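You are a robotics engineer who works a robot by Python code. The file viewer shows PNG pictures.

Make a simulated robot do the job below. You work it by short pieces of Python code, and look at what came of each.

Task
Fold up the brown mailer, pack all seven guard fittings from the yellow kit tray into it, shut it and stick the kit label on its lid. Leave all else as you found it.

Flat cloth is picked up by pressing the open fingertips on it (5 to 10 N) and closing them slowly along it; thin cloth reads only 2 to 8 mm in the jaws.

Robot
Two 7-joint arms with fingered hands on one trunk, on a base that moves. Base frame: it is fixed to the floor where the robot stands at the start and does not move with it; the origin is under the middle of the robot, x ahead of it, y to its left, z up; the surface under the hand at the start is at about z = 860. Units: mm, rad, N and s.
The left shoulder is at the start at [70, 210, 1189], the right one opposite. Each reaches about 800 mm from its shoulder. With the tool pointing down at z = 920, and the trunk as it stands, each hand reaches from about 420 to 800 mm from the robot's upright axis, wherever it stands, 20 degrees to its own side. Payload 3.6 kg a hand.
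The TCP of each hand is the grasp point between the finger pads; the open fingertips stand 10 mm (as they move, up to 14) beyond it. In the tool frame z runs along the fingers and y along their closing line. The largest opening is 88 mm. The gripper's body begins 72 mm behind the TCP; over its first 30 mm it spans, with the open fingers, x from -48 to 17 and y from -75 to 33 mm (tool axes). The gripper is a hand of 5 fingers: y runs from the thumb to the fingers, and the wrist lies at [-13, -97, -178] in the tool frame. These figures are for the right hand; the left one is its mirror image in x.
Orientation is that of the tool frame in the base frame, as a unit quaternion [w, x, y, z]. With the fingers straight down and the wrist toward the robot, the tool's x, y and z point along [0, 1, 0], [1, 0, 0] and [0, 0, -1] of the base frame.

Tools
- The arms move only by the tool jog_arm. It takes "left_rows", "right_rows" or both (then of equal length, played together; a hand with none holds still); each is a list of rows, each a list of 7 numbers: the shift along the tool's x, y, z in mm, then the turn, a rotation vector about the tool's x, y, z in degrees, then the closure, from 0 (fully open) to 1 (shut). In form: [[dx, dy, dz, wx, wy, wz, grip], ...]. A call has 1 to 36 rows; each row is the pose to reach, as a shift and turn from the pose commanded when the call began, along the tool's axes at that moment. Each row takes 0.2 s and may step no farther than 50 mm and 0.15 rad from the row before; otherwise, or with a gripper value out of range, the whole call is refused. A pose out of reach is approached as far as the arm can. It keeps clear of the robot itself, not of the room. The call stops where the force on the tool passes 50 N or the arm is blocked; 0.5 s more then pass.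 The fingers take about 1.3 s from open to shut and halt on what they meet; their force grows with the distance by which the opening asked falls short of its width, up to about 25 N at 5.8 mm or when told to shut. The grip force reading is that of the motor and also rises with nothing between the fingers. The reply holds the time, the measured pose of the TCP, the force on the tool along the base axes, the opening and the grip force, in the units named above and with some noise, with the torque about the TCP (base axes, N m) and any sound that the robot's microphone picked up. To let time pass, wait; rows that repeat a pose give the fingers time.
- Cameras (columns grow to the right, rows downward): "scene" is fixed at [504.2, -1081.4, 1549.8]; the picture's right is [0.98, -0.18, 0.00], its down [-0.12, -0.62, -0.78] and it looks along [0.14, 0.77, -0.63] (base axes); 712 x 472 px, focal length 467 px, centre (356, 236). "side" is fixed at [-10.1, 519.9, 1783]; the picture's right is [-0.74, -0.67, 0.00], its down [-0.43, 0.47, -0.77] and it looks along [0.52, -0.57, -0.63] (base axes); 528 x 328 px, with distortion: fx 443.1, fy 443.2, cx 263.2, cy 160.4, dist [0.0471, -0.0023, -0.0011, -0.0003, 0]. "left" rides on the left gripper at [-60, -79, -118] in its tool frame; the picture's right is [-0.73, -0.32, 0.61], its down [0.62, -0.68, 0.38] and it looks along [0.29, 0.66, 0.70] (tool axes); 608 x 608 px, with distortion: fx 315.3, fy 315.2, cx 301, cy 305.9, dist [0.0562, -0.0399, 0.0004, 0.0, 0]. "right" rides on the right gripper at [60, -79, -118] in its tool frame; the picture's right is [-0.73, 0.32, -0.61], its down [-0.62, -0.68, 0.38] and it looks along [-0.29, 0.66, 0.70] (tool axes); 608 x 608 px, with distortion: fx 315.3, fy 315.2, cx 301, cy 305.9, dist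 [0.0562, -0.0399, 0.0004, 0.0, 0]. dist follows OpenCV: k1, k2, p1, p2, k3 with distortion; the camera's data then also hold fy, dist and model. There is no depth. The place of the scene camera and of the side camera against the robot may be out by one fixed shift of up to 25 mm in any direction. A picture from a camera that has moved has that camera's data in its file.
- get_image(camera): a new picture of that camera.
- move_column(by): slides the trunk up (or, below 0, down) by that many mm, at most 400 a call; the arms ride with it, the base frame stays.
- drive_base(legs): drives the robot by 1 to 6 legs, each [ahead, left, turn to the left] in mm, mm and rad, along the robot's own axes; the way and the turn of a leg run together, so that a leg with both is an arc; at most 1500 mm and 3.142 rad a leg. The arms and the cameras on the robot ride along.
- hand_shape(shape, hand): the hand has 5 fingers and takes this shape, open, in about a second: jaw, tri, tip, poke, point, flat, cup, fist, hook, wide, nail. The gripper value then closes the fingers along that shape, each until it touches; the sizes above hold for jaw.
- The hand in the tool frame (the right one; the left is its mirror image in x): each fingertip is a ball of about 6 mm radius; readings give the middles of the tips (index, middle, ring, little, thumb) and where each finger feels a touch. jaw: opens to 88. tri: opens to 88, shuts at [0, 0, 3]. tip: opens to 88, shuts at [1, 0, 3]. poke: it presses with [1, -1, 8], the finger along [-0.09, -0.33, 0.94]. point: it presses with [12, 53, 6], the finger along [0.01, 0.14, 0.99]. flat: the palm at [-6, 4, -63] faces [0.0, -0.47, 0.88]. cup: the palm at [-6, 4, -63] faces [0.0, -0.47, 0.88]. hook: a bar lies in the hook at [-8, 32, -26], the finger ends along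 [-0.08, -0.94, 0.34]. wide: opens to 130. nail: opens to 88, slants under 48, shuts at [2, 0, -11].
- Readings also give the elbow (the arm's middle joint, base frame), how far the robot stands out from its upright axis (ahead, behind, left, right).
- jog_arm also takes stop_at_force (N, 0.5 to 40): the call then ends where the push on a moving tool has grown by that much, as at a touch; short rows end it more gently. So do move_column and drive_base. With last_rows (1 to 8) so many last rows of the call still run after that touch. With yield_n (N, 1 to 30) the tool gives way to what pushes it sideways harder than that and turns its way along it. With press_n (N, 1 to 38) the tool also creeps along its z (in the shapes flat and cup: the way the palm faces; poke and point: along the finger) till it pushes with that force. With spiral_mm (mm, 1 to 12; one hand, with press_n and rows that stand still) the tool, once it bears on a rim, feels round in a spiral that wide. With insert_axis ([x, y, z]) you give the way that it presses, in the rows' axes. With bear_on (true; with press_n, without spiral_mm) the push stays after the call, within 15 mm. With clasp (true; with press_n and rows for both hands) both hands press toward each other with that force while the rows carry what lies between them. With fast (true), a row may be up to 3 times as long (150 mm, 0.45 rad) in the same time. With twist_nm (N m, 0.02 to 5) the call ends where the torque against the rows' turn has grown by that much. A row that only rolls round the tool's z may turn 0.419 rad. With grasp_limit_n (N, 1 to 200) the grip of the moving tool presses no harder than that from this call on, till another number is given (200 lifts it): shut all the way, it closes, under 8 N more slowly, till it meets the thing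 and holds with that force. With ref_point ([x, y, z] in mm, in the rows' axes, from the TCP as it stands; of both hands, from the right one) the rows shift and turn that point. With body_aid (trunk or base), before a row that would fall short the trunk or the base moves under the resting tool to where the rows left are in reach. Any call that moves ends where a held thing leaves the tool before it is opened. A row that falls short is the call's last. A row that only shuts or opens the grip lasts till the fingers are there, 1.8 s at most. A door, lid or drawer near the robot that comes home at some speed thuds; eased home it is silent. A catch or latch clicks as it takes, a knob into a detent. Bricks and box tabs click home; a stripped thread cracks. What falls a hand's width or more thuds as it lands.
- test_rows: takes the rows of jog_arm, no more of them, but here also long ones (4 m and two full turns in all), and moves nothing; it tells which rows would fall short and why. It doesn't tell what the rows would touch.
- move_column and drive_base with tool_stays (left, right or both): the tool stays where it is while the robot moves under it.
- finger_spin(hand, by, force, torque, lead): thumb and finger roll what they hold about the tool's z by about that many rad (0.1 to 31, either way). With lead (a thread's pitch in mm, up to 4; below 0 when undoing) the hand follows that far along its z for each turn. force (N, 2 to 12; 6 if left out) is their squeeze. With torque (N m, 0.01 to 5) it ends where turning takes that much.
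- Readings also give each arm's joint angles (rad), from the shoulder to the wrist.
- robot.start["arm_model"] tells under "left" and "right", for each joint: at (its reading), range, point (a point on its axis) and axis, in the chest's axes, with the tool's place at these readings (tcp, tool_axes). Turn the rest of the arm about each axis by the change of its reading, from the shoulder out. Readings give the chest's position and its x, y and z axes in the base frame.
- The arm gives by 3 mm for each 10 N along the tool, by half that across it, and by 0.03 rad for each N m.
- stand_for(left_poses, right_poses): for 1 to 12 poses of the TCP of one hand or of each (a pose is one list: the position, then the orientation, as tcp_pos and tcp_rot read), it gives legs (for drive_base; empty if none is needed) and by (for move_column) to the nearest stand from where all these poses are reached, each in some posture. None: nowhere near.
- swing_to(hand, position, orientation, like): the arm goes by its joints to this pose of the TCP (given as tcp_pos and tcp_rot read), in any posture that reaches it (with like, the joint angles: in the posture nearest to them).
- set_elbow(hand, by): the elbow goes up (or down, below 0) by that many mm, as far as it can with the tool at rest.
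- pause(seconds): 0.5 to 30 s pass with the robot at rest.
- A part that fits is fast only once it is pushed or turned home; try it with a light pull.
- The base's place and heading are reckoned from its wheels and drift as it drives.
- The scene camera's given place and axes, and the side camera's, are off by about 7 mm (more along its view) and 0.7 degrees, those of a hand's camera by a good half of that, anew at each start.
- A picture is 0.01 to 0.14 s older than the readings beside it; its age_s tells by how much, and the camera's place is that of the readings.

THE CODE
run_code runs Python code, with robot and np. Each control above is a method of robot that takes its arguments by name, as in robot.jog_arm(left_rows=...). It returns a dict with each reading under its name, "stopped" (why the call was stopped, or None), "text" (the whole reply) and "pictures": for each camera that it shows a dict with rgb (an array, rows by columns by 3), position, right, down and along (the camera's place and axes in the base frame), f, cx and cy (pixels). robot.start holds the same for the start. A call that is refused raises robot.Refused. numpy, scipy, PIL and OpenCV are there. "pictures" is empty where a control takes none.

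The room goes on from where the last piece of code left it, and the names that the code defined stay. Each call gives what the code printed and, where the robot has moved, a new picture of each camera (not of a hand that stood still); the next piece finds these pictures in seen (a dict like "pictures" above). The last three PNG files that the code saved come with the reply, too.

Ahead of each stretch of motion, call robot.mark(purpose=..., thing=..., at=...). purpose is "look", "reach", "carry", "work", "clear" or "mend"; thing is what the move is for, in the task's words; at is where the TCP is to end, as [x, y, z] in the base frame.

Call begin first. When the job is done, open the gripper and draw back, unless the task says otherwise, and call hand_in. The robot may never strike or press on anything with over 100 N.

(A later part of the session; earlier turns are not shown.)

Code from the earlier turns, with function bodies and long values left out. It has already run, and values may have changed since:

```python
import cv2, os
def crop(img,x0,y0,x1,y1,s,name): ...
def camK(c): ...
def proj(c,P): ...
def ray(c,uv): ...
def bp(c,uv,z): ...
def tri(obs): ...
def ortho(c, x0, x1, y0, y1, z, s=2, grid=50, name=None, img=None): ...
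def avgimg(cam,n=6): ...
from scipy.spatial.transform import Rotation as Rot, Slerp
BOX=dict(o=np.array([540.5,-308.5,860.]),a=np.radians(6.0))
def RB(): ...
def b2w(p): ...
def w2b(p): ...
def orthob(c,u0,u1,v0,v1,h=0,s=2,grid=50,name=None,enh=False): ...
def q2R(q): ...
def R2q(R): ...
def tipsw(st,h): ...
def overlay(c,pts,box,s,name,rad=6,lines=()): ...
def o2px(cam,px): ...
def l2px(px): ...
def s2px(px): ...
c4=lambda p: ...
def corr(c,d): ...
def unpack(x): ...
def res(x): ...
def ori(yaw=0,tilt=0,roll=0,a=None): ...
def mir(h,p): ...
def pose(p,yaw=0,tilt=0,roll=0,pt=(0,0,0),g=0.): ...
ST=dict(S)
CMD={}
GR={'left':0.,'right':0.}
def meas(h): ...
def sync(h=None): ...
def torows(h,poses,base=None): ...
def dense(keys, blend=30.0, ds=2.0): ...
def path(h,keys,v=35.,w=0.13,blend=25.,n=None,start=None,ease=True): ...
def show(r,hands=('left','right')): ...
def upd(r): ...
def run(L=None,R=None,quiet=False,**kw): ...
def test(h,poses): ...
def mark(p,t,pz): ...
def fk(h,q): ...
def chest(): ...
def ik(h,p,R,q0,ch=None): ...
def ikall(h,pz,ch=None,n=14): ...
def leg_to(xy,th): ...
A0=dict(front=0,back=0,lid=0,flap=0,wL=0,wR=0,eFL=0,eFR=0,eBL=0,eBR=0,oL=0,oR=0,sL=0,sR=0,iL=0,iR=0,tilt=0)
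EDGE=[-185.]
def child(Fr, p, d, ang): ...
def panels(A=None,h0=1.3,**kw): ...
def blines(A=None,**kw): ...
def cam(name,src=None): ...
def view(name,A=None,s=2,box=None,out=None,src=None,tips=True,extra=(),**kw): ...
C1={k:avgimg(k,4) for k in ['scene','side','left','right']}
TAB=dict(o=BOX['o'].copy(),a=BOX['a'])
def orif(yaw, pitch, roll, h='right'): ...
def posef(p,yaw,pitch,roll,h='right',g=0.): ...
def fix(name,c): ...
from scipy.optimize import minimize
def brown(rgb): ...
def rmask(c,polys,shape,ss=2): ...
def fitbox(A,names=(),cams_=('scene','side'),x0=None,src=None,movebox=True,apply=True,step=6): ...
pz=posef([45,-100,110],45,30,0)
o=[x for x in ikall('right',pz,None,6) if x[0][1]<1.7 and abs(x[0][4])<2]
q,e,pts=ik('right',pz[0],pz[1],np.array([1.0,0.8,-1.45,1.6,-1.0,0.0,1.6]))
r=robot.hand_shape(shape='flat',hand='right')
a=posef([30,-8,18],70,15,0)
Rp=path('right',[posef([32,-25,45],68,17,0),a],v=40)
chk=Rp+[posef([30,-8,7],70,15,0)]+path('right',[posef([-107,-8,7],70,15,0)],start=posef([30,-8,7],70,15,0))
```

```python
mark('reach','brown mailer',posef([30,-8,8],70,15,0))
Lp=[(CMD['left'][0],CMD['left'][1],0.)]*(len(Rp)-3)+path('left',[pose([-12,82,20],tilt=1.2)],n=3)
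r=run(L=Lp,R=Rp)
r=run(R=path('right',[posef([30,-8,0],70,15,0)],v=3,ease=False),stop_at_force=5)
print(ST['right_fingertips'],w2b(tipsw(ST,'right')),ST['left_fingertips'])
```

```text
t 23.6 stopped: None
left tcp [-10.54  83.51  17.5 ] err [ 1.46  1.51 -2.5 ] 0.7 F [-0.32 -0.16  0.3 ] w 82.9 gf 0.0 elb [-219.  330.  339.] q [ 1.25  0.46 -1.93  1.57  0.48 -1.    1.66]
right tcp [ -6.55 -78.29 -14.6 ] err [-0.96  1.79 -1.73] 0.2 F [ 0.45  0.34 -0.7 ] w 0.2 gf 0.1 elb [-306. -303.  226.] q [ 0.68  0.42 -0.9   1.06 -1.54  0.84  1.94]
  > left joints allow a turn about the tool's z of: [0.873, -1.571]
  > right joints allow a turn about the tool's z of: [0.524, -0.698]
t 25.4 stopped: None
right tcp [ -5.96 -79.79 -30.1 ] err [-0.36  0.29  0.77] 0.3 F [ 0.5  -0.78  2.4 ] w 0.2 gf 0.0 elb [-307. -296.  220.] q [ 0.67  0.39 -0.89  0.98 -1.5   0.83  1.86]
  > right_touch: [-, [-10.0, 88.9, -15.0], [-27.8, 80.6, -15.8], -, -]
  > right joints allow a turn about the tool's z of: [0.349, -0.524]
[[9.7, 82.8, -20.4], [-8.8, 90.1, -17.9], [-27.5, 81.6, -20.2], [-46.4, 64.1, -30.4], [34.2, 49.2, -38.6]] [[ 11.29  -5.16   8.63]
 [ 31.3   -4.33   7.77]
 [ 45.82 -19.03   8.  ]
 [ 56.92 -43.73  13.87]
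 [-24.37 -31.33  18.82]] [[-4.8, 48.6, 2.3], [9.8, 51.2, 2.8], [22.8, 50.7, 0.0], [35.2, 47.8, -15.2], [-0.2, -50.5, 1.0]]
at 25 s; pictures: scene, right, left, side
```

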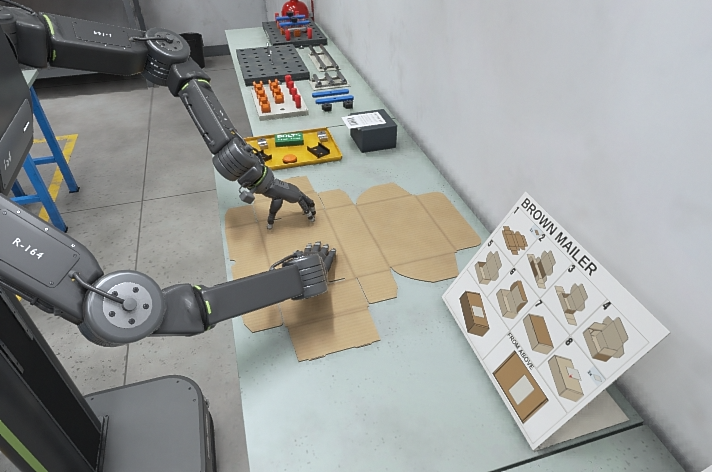

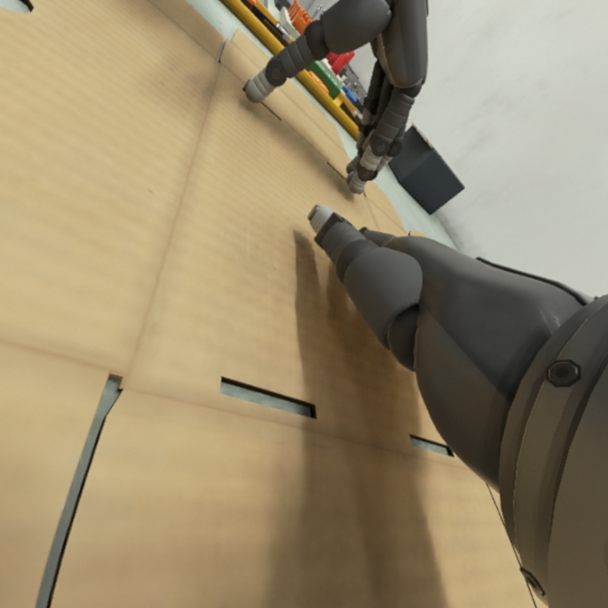

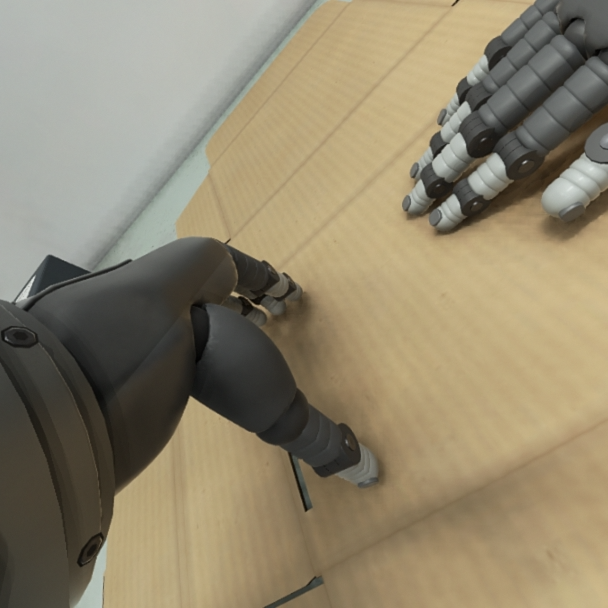

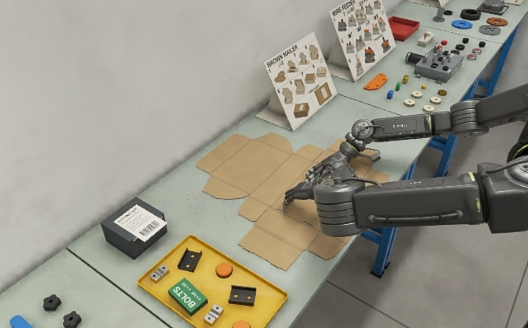

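```python
sync('left')
def shifted(h,d,g=None): 
    p,R=CMD[h]; return (p+RB()@np.array(d,float),R,GR[h] if g is None else g)
a=shifted('right',[0,0,-2.5]); b=shifted('right',[-138,3,-2.5])
mark('work','brown mailer',b)
Rp=[a]+path('right',[b],v=18,start=a)
d0=CMD['left'][0]-CMD['right'][0]
Lp=[(np.r_[(p+d0)[:2],CMD['left'][0][2]+1],CMD['left'][1],0.) for p,R,g in Rp]
r=run(L=Lp,R=Rp)
```

```text
t 28.9 stopped: None
left tcp [-150.3    84.83   16.7 ] err [-1.74 -1.58 -1.7 ] 0.0 F [ 0.59 -0.08 -0.1 ] w 82.9 gf 0.0 elb [-242.  363.  319.] q [ 1.17  0.57 -2.02  2.04  0.24 -1.34  1.91]
right tcp [-141.85  -76.08  -31.4 ] err [1.75 1.   1.97] 0.8 F [ 1.94 -0.57  5.7 ] w 80.6 gf 0.0 elb [-397. -382.  215.] q [ 0.37  0.71 -0.96  1.64 -1.74  0.61  2.24]
  > right_touch: [-, [-9.0, 89.4, -12.5], -, -, -]
  > left joints allow a turn about the tool's z of: [6.283, -1.047]
  > right joints allow a turn about the tool's z of: [0.873, -4.712]
at 29 s; pictures: scene, right, left, side
```

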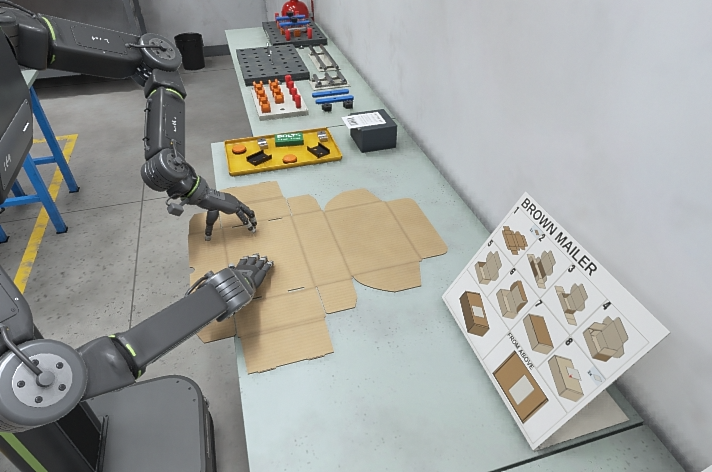

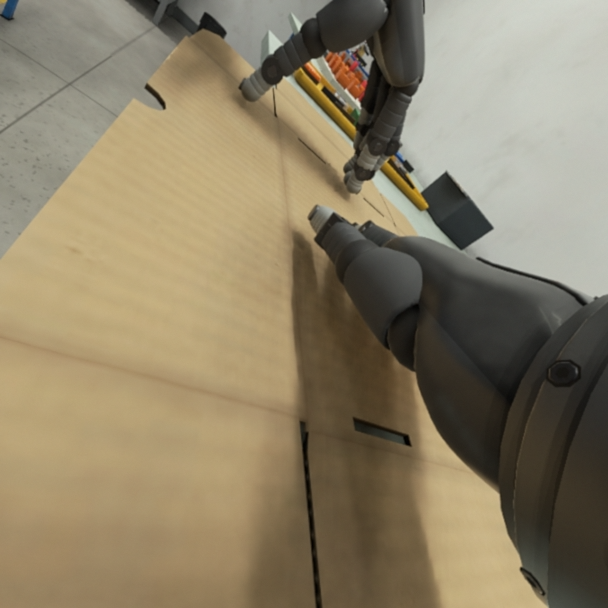

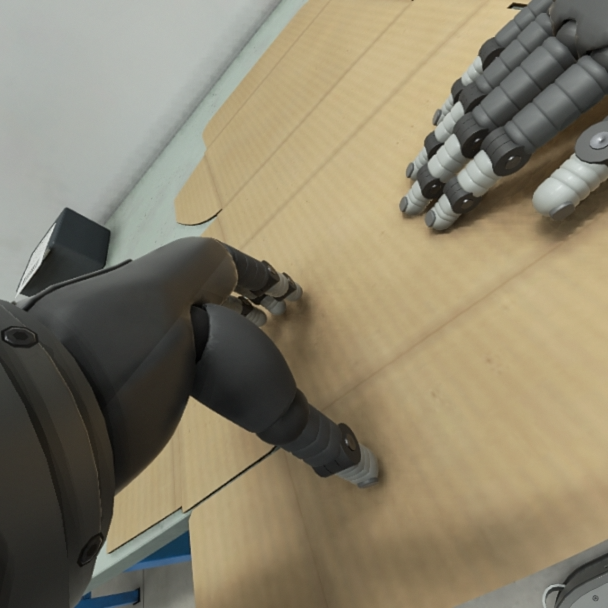

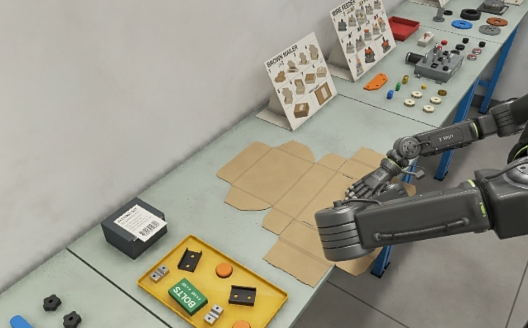

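```python
fitbox({},x0=[-130,0,0])
print(w2b(tipsw(ST,'left')),w2b(tipsw(ST,'right')))
view('right',s=1.5);view('left',s=1.5); view('scene',box=(150,150,450,390),s=4);
```

```text
fit [-84.93   1.39  -2.1 ] box in table frame [-96.29  -2.41   0.  ] 0.92 edge -86.7
[[ -17.49   78.13   15.1 ]
 [ -16.41   91.93   14.62]
 [ -15.48  105.75   17.25]
 [ -18.62  118.25   32.32]
 [-116.61   82.52   15.01]] [[-41.22  -5.82   8.6 ]
 [-19.27  -2.01   6.17]
 [ -5.39 -16.97   7.2 ]
 [  6.16 -41.8   13.18]
 [-75.25 -30.16  17.89]]
at 29 s; pictures: right.png, left.png, scene.png
```

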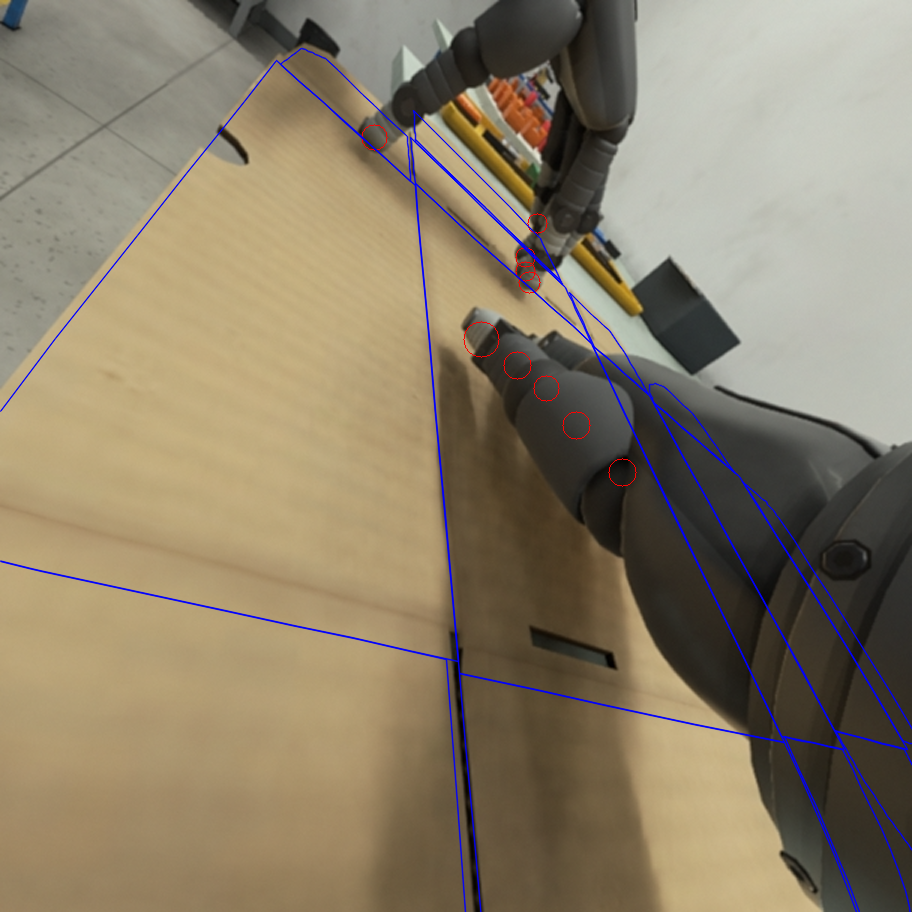

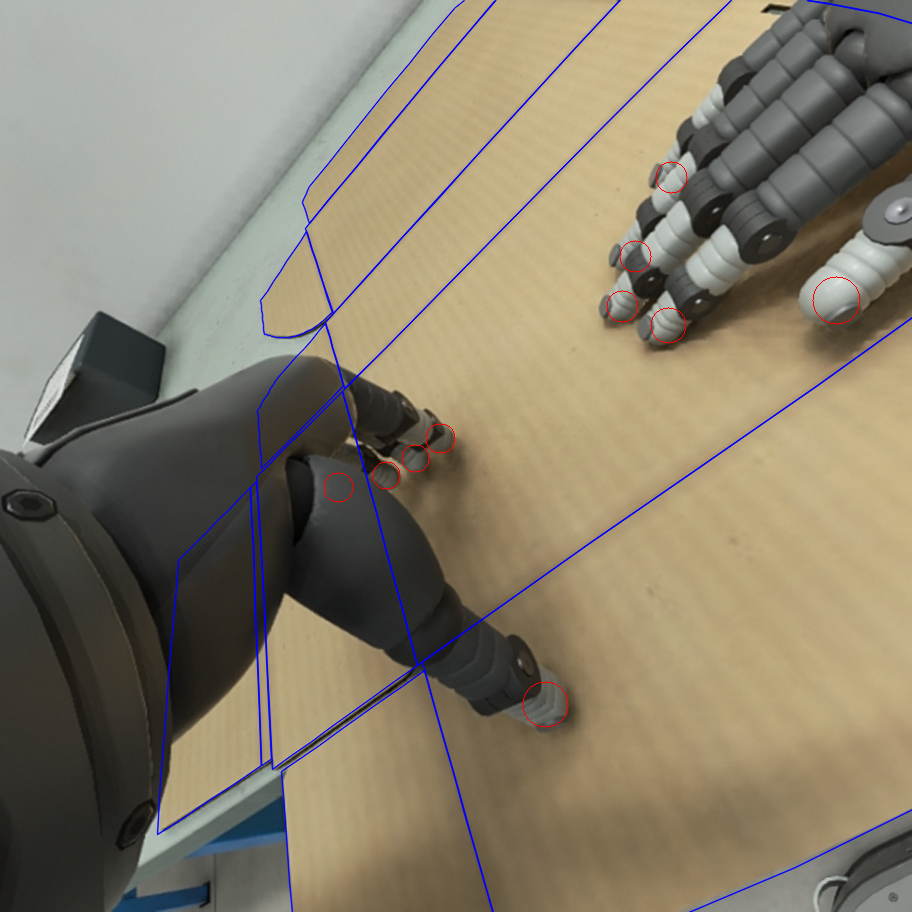

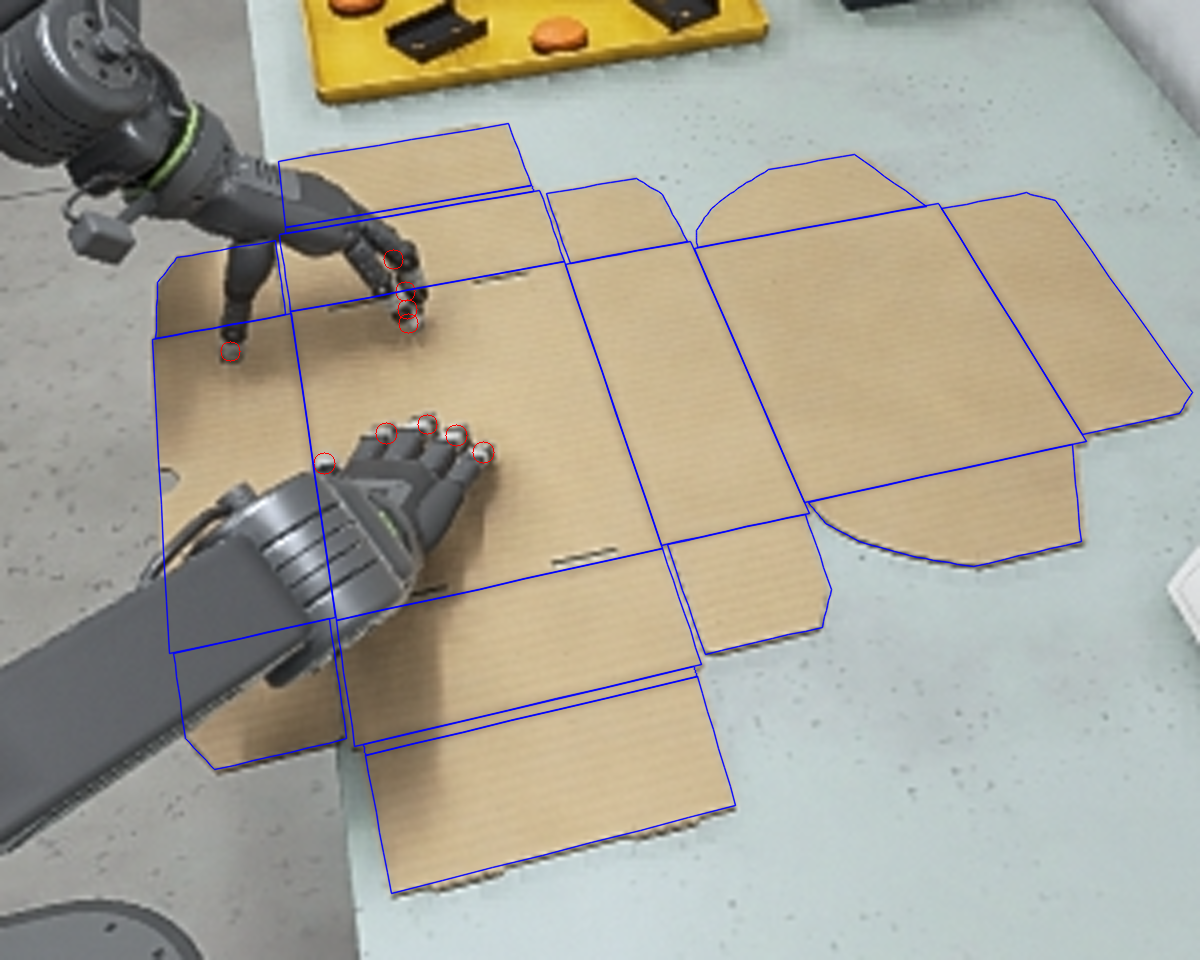

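```python
FT=np.array([-8.8,88.5,-16.])
def arcF(phi,r=64,v=-40): 
    a=np.radians(phi); return np.array([-82-r*np.cos(a),v,1+r*np.sin(a)])
k0=[shifted('right',[-5,0,35]),posef([-120,-40,60],58,14,0),posef([-190,-55,30],45,10,0),posef([-180,-48,-24],42,10,0),posef([-142,-40,-24],42,10,0)]
Rp0=path('right',k0,v=40,blend=20)
k1=[posef(arcF(ph),42,10+max(0,ph)*0.1,0) for ph in range(-15,116,10)]
Rp1=path('right',k1,v=14,blend=6,start=Rp0[-1])
print(len(Rp0),len(Rp1))
test('right',Rp0+Rp1[::2])
```

```text
9 13
every row is in reach
right fingertips at the last pose, as now bent (base frame): [[379.0, -352.0, 923.0], [400.0, -358.0, 920.0], [408.0, -376.0, 922.0], [410.0, -402.0, 931.0], [339.0, -363.0, 937.0]]
at 29 s; pictures: scene, side
```

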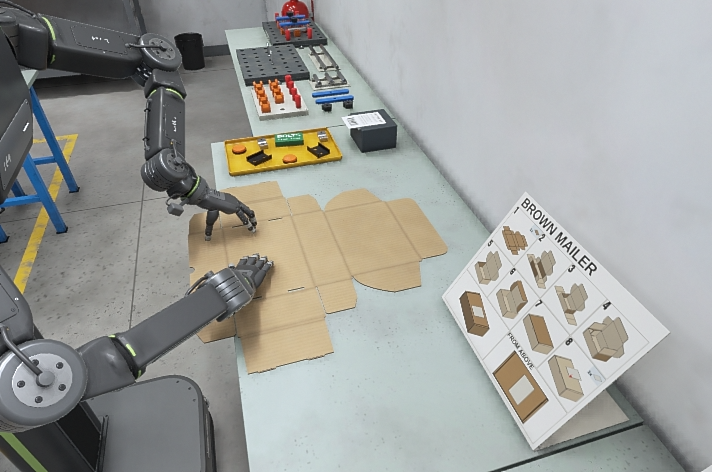

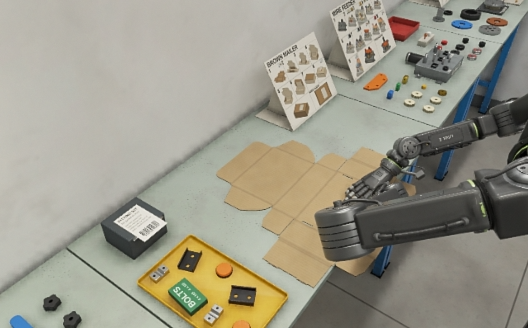

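```python
sync('left'); sync('right')
k0=[shifted('right',[-5,0,35]),posef([-120,-40,60],58,14,0),posef([-200,-58,30],45,10,0),posef([-194,-52,-26],42,10,0),posef([-143,-40,-24],42,10,0)]
Rp0=path('right',k0,v=35,blend=20)
Lp=path('left',[shifted('left',[10,0,12]),pose([25,72,30],tilt=1.2),pose([35,70,15],tilt=1.2)],n=len(Rp0)-1,blend=10)
mark('reach','brown mailer front wall',Rp0[-1])
r=run(L=Lp,R=Rp0)
mark('work','brown mailer',Lp[-1])
r=run(L=[Lp[-1]]*3,press_n=7,bear_on=True)
print(w2b(tipsw(ST,'right')))
```

```text
t 31.6 stopped: None
left tcp [34.71 71.93 15.3 ] err [-0.29  1.93  0.3 ] 0.3 F [ 0.06  0.5  -0.4 ] w 82.9 gf 0.0 elb [-140.  333.  330.] q [ 1.22  0.48 -1.93  1.7   0.41 -1.11  1.73]
right tcp [-208.34  -88.54  -68.7 ] err [-0.57 -2.07 -2.14] 0.6 F [-0.64  0.49 -0.5 ] w 80.6 gf 0.1 elb [-551. -316.  191.] q [-0.6   0.42 -0.35  1.97 -2.43  0.38  2.44]
  > right_touch: [-, -, -, [-45.0, 42.8, -58.7], -]
  > left joints allow a turn about the tool's z of: [1.222, -1.745]
  > right joints allow a turn about the tool's z of: [0.524, -4.014]
t 32.8 stopped: None
left tcp [36.27 72.34 10.5 ] err [0. 0. 0.] 0.0 F [-1.51  0.8   5.6 ] w 81.5 gf 0.1 elb [-139.  329.  326.] q [ 1.21  0.47 -1.93  1.68  0.39 -1.1   1.74]
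  > left_mean force: [-0.21, -0.01, 1.59]
  > left_still pressing with: 7
  > left_touch: [-, [7.6, 52.8, 8.7], -, -, [-0.2, -51.2, 6.3]]
  > right_mean force: [-0.1, 0.16, -0.17]
  > left joints allow a turn about the tool's z of: [1.222, -1.745]
[[-163.68  -33.95  -24.36]
 [-143.85  -40.82  -25.28]
 [-137.3   -60.25  -24.83]
 [-141.22  -88.48  -21.57]
 [-205.62  -39.25  -17.07]]
at 33 s; pictures: scene, right, left, side
```

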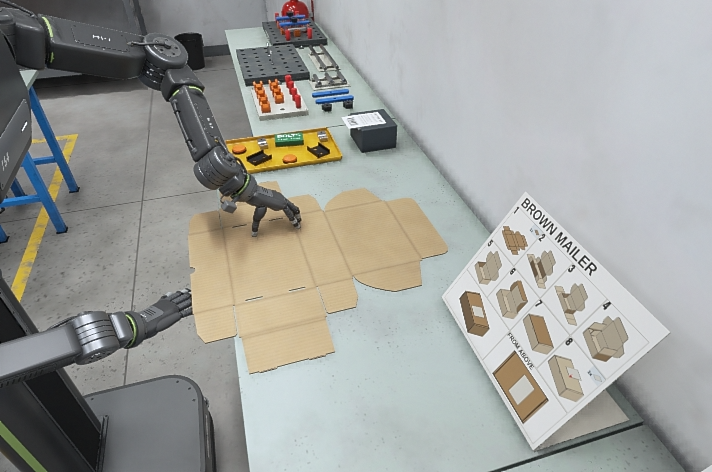

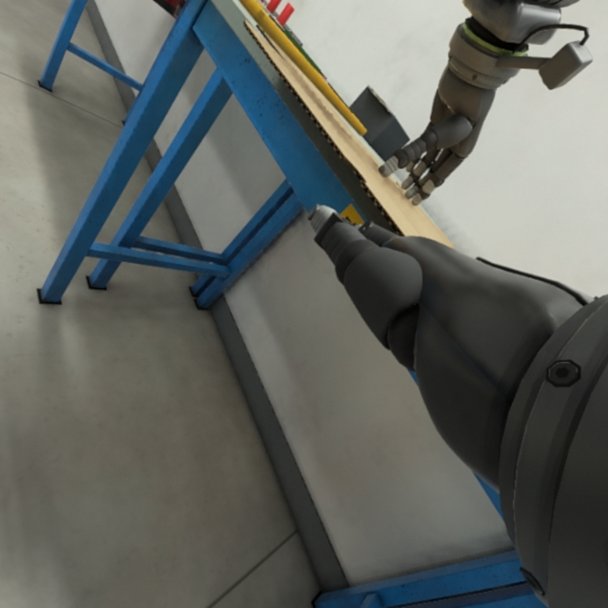

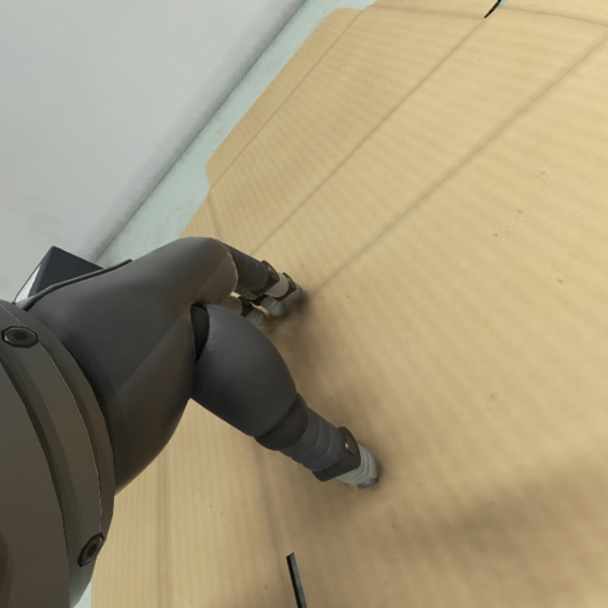

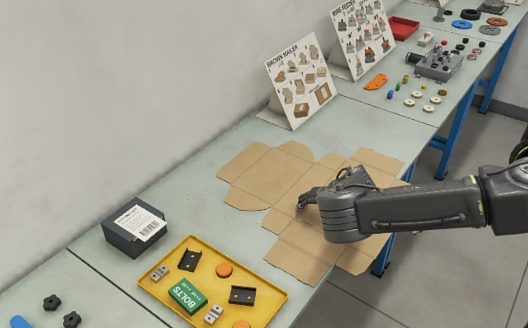

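```python
k1=[posef(arcF(ph,63),42,10+max(0,ph)*0.1,0) for ph in list(range(-15,100,10))+[103]]
Rp1=path('right',k1,v=12,blend=6)
mark('work','brown mailer front wall',Rp1[-1])
r=run(R=Rp1); show(r,['left'])
print(w2b(tipsw(ST,'right')))
```

```text
t 37.0 stopped: None
right tcp [-140.32  -92.05   30.9 ] err [-3.02 -1.34 -3.77] 1.1 F [-2.26 -3.44 -4.4 ] w 80.6 gf 0.0 elb [-501. -261.  151.] q [-0.38  0.21 -0.21  2.26 -2.71  1.15  2.68]
  > left_still pressing with: 7
  > left_touch: [-, [5.1, 52.3, 10.4], -, -, [-2.1, -48.8, 8.1]]
  > right_touch: [-, -, [-32.1, 84.6, -27.7], -, -]
  > right joints allow a turn about the tool's z of: [0.175, -4.712]
t 37.0 stopped: None
left tcp [35.7  72.61 21.1 ] err [-0.57  0.28 10.6 ] 0.6 F [3.62 3.06 9.1 ] w 79.8 gf 0.1 elb [-139.  333.  330.] q [ 1.22  0.48 -1.92  1.7   0.42 -1.11  1.71]
  > left_still pressing with: 7
  > left_touch: [-, [5.1, 52.3, 10.4], -, -, [-2.1, -48.8, 8.1]]
  > right_touch: [-, -, [-32.1, 84.6, -27.7], -, -]
  > right joints allow a turn about the tool's z of: [0.175, -4.712]
[[ -89.37  -33.43   61.13]
 [ -69.15  -41.31   59.04]
 [ -62.93  -61.04   63.15]
 [ -66.76  -87.37   69.08]
 [-129.87  -36.91   74.85]]
at 37 s; pictures: scene, right, left, side
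```

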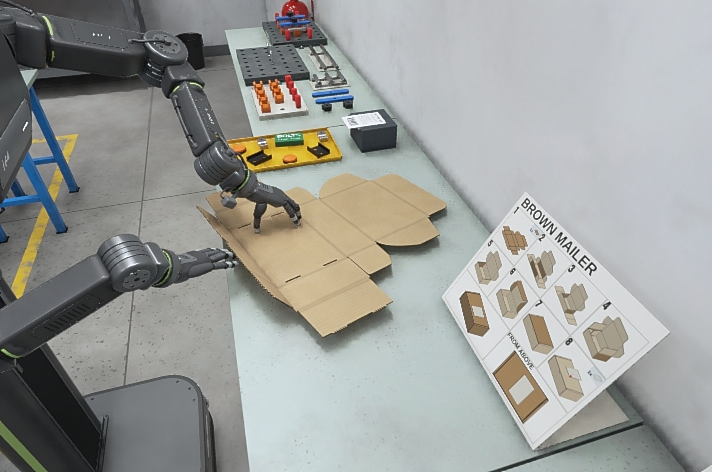

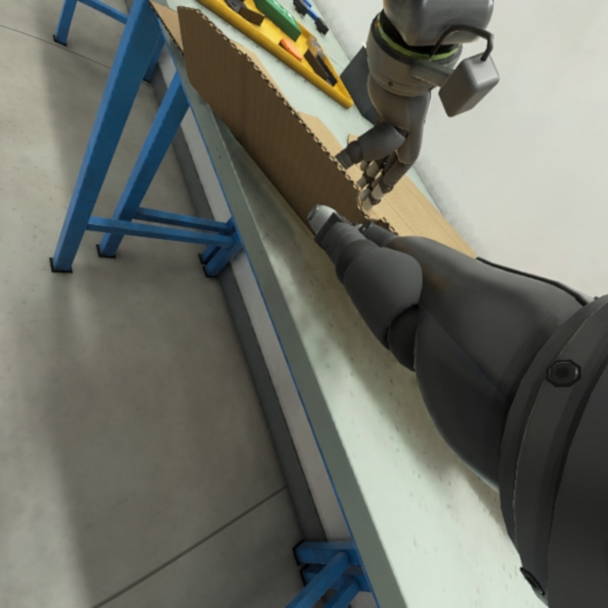

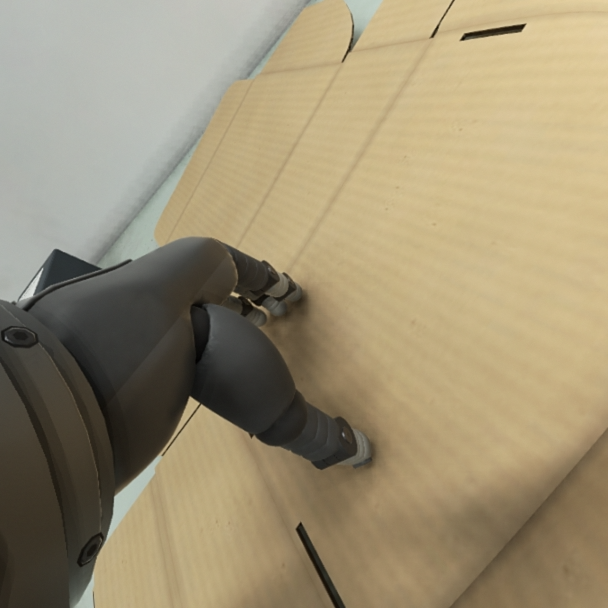

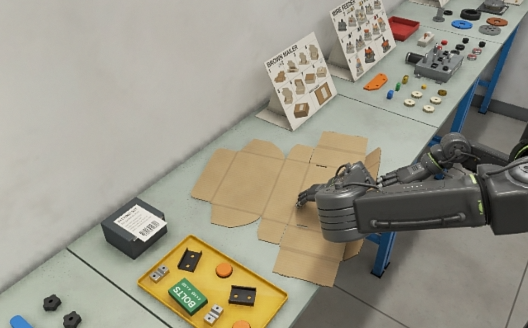

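```python
A=fitbox(dict(front=115),['front'],cams_=('scene','side'))
view('right',A,s=1.5);view('left',A,s=1.5); view('scene',A,box=(150,150,450,390),s=4);
```

```text
fit [53.67 10.64 75.65 52.69] box in table frame [-42.79   9.09   0.  ] 19.83 edge -135.0
at 37 s; pictures: right.png, left.png, scene.png
```

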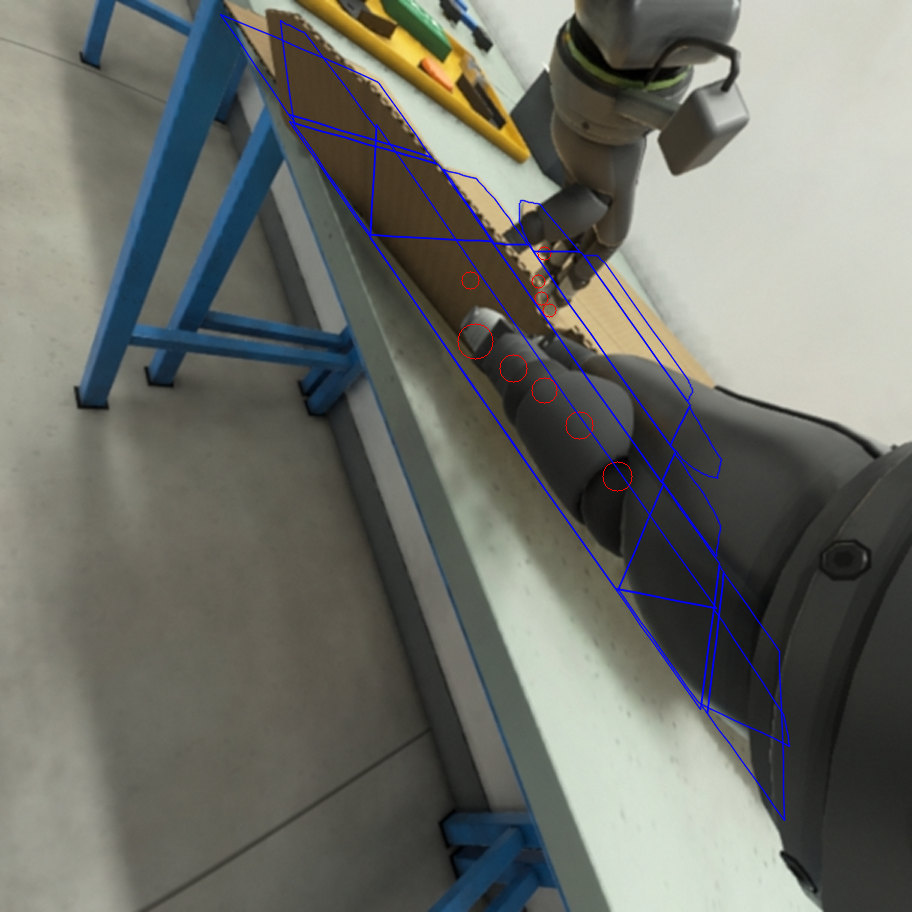

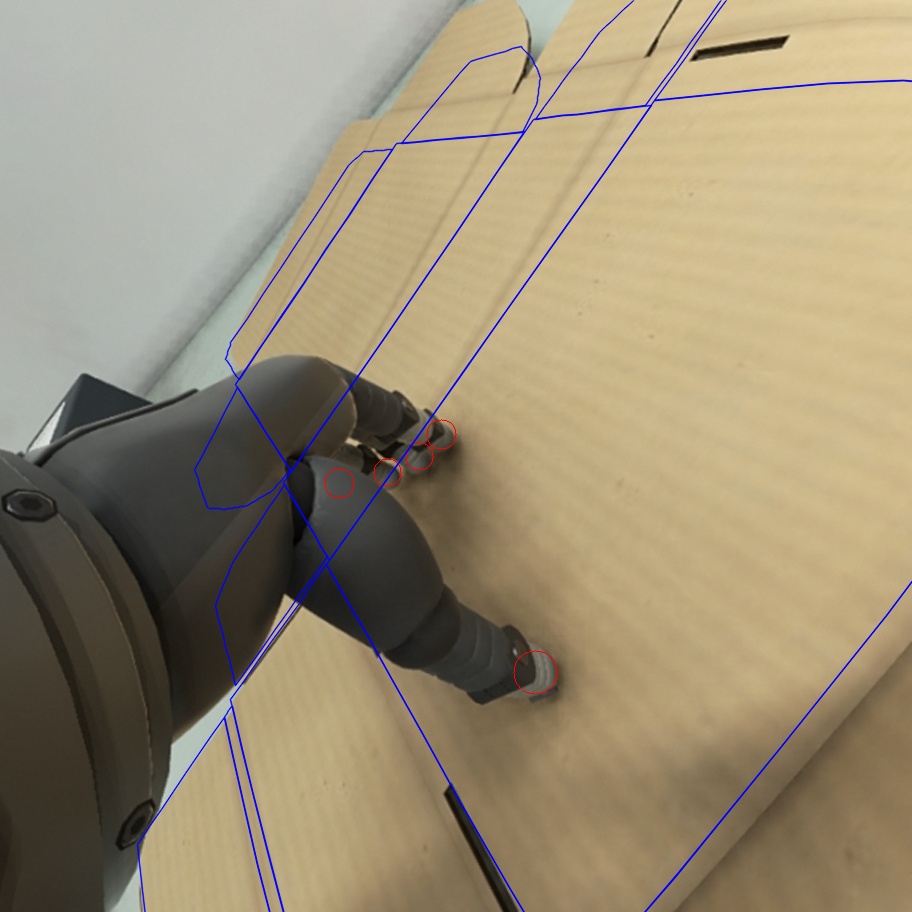

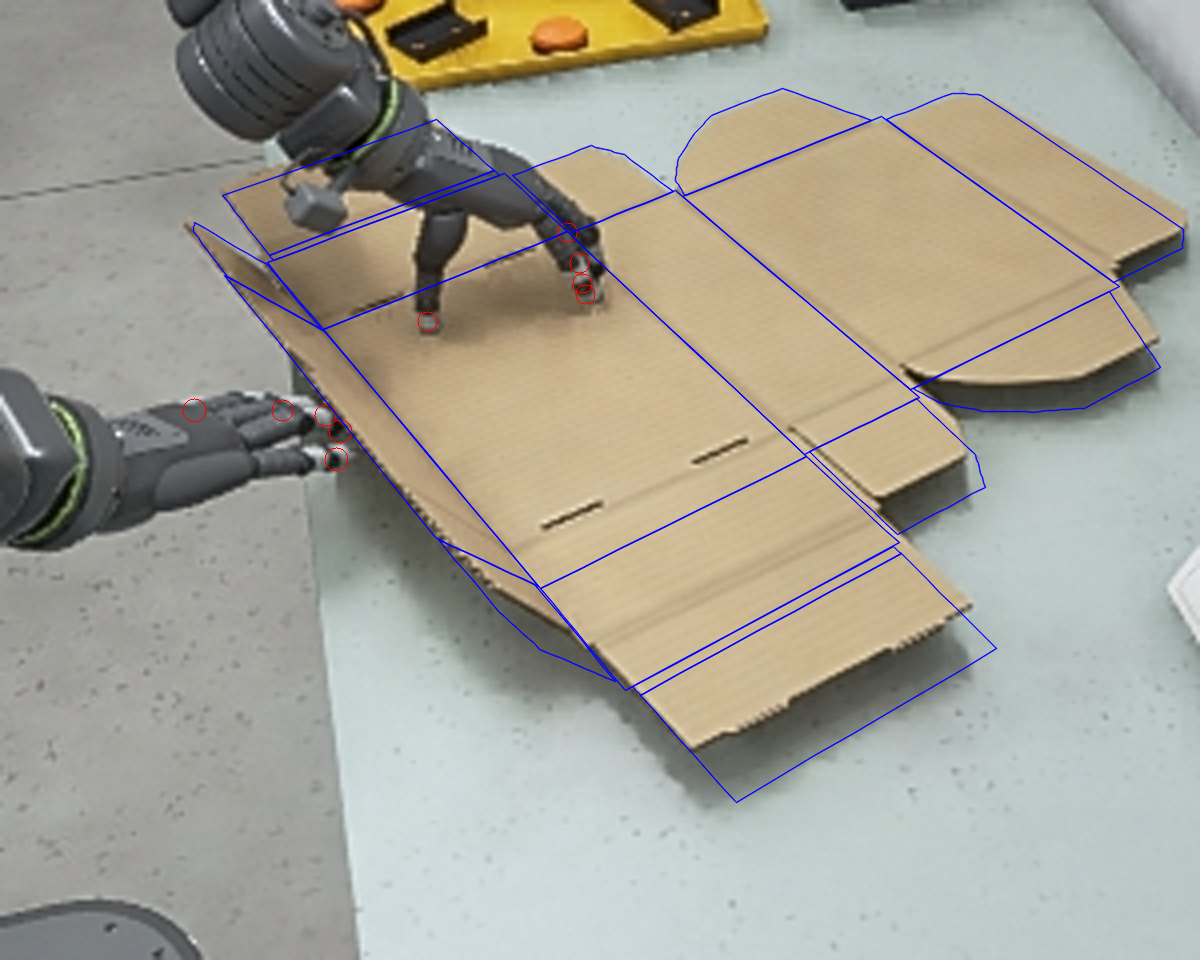

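```python
_pan=panels
A0.update(rx=0,ry=0,dz=0)
def panels(A=None,h0=1.3,**kw):
    AA={**A0,**(A or {}),**kw}; out=_pan(AA,h0)
    if AA['rx'] or AA['ry'] or AA['dz']:
        Rr=Rot.from_euler('xy',[AA['rx'],AA['ry']],degrees=True).as_matrix()
        out={k:v@Rr.T+[0,0,AA['dz']] for k,v in out.items()}
    return out
_p2=panels
import types
def brown(rgb):
    f=rgb.astype(np.float32); s=f.sum(2)+1
    br=(f[...,0]-f[...,2])/s
    m=np.clip((br-0.02)/0.09,0,1)
    valid=((f.mean(2)>85)&(br<0.24))|((br>0.13)&(br<0.36)&(f.mean(2)>35)&(f.mean(2)<110))
    return m,valid
try:
    A=fitbox(dict(front=52,rx=-6,ry=2,dz=18),['front','rx','ry','dz'],cams_=('scene','side'),step=4)
    A=fitbox(A,['front','rx','ry','dz'],cams_=('scene','side'),step=2)
except Exception as e: print(repr(e))
view('right',A,s=1.5);view('left',A,s=1.5); view('scene',A,box=(150,150,450,390),s=4);
```

```text
fit [-7.22  0.4  -6.11 53.23 -4.65  0.53 15.87] box in table frame [-49.72   7.01   0.  ] 18.3 edge -128.7
fit [ 0.01 -0.02  0.01 53.16 -4.65  0.53 15.86] box in table frame [-49.7   7.    0. ] 18.3 edge -128.7
at 37 s; pictures: right.png, left.png, scene.png
```

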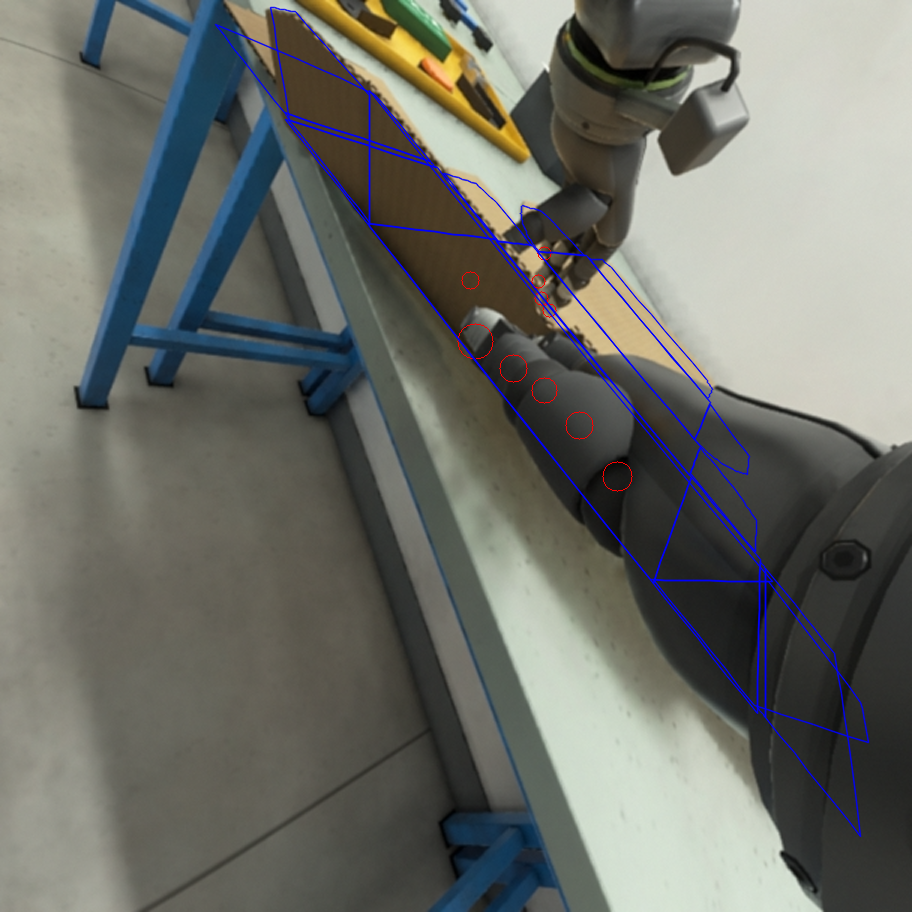

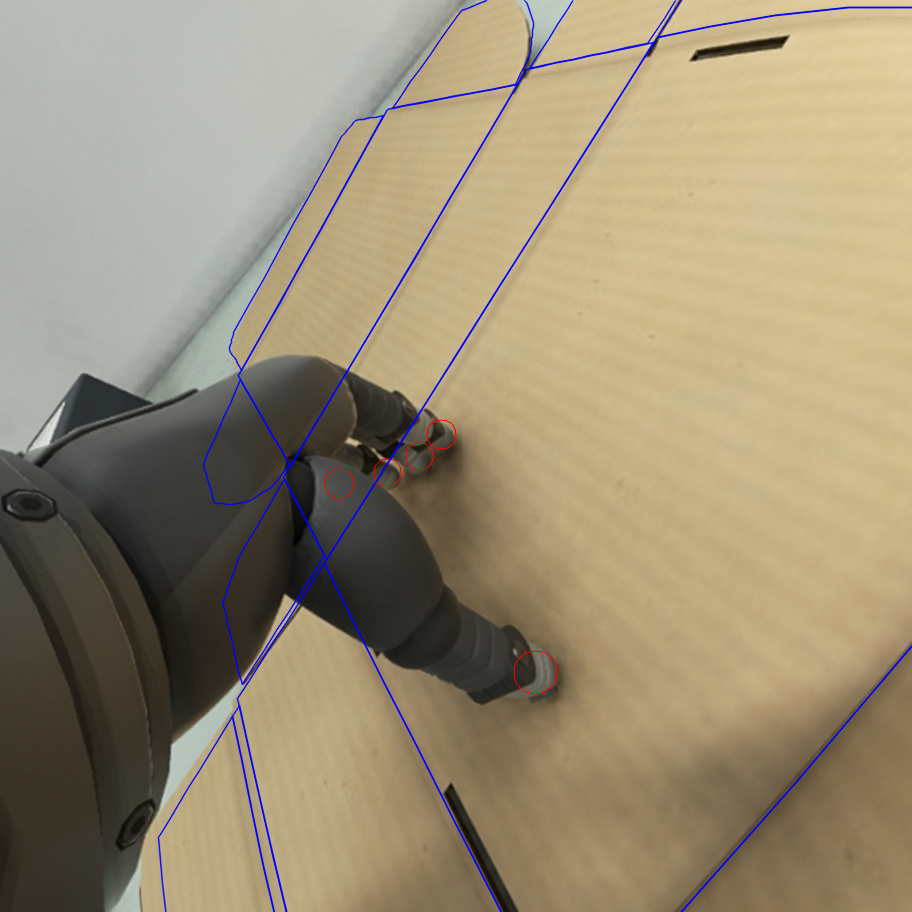

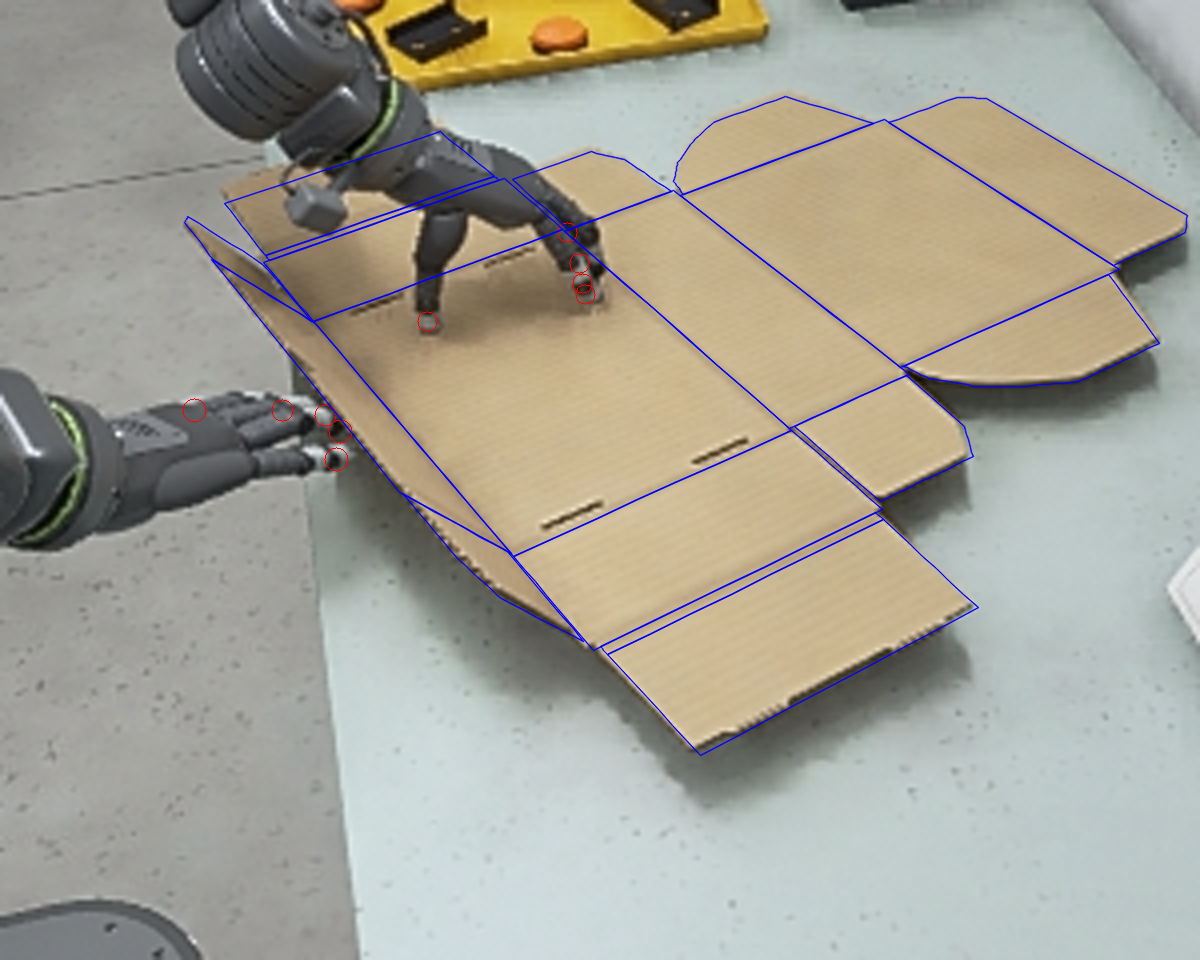

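```python
sync('right'); print(w2b(tipsw(ST,'right')),w2b(tipsw(ST,'left')))
YR=24.5
Rp=path('right',[posef([-148,-5,35],YR,17,0),posef([-160,0,14],YR,14,0)],v=14,blend=10)
mark('mend','brown mailer front wall',Rp[-1])
r=run(R=Rp); show(r,['left'])
```

```text
[[-142.46    0.5    61.13]
 [-125.52  -13.06   59.04]
 [-125.48  -33.75   63.15]
 [-137.    -57.73   69.08]
 [-182.15    9.28   74.85]] [[ 53.61  45.31  19.62]
 [ 58.44  57.73  17.76]
 [ 63.76  71.05  22.01]
 [ 64.42  83.8   37.18]
 [-31.96  77.87  17.57]]
t 39.9 stopped: None
right tcp [-236.52  -26.97  -19.4 ] err [ 1.74 -0.98  3.53] 0.8 F [-0.43 -0.68  0.1 ] w 80.6 gf 0.0 elb [-649.  -91.  170.] q [-0.55  0.26 -0.21  2.13 -2.54  0.75  2.47]
  > left_still pressing with: 7
  > left_touch: [-, [7.7, 52.7, 10.3], -, -, [0.0, -49.8, 6.3]]
  > right joints allow a turn about the tool's z of: [0.349, -4.189]
t 39.9 stopped: None
left tcp [ 8.13 64.53 11.7 ] err [-0.91  0.64  1.2 ] 0.3 F [ 0.19 -0.31  3.5 ] w 82.4 gf 0.0 elb [-84. 362. 330.] q [ 1.2   0.47 -1.93  1.68  0.39 -1.11  1.73]
  > left_still pressing with: 7
  > left_touch: [-, [7.7, 52.7, 10.3], -, -, [0.0, -49.8, 6.3]]
  > right joints allow a turn about the tool's z of: [0.349, -4.189]
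at 40 s; pictures: scene, right, left, side
```

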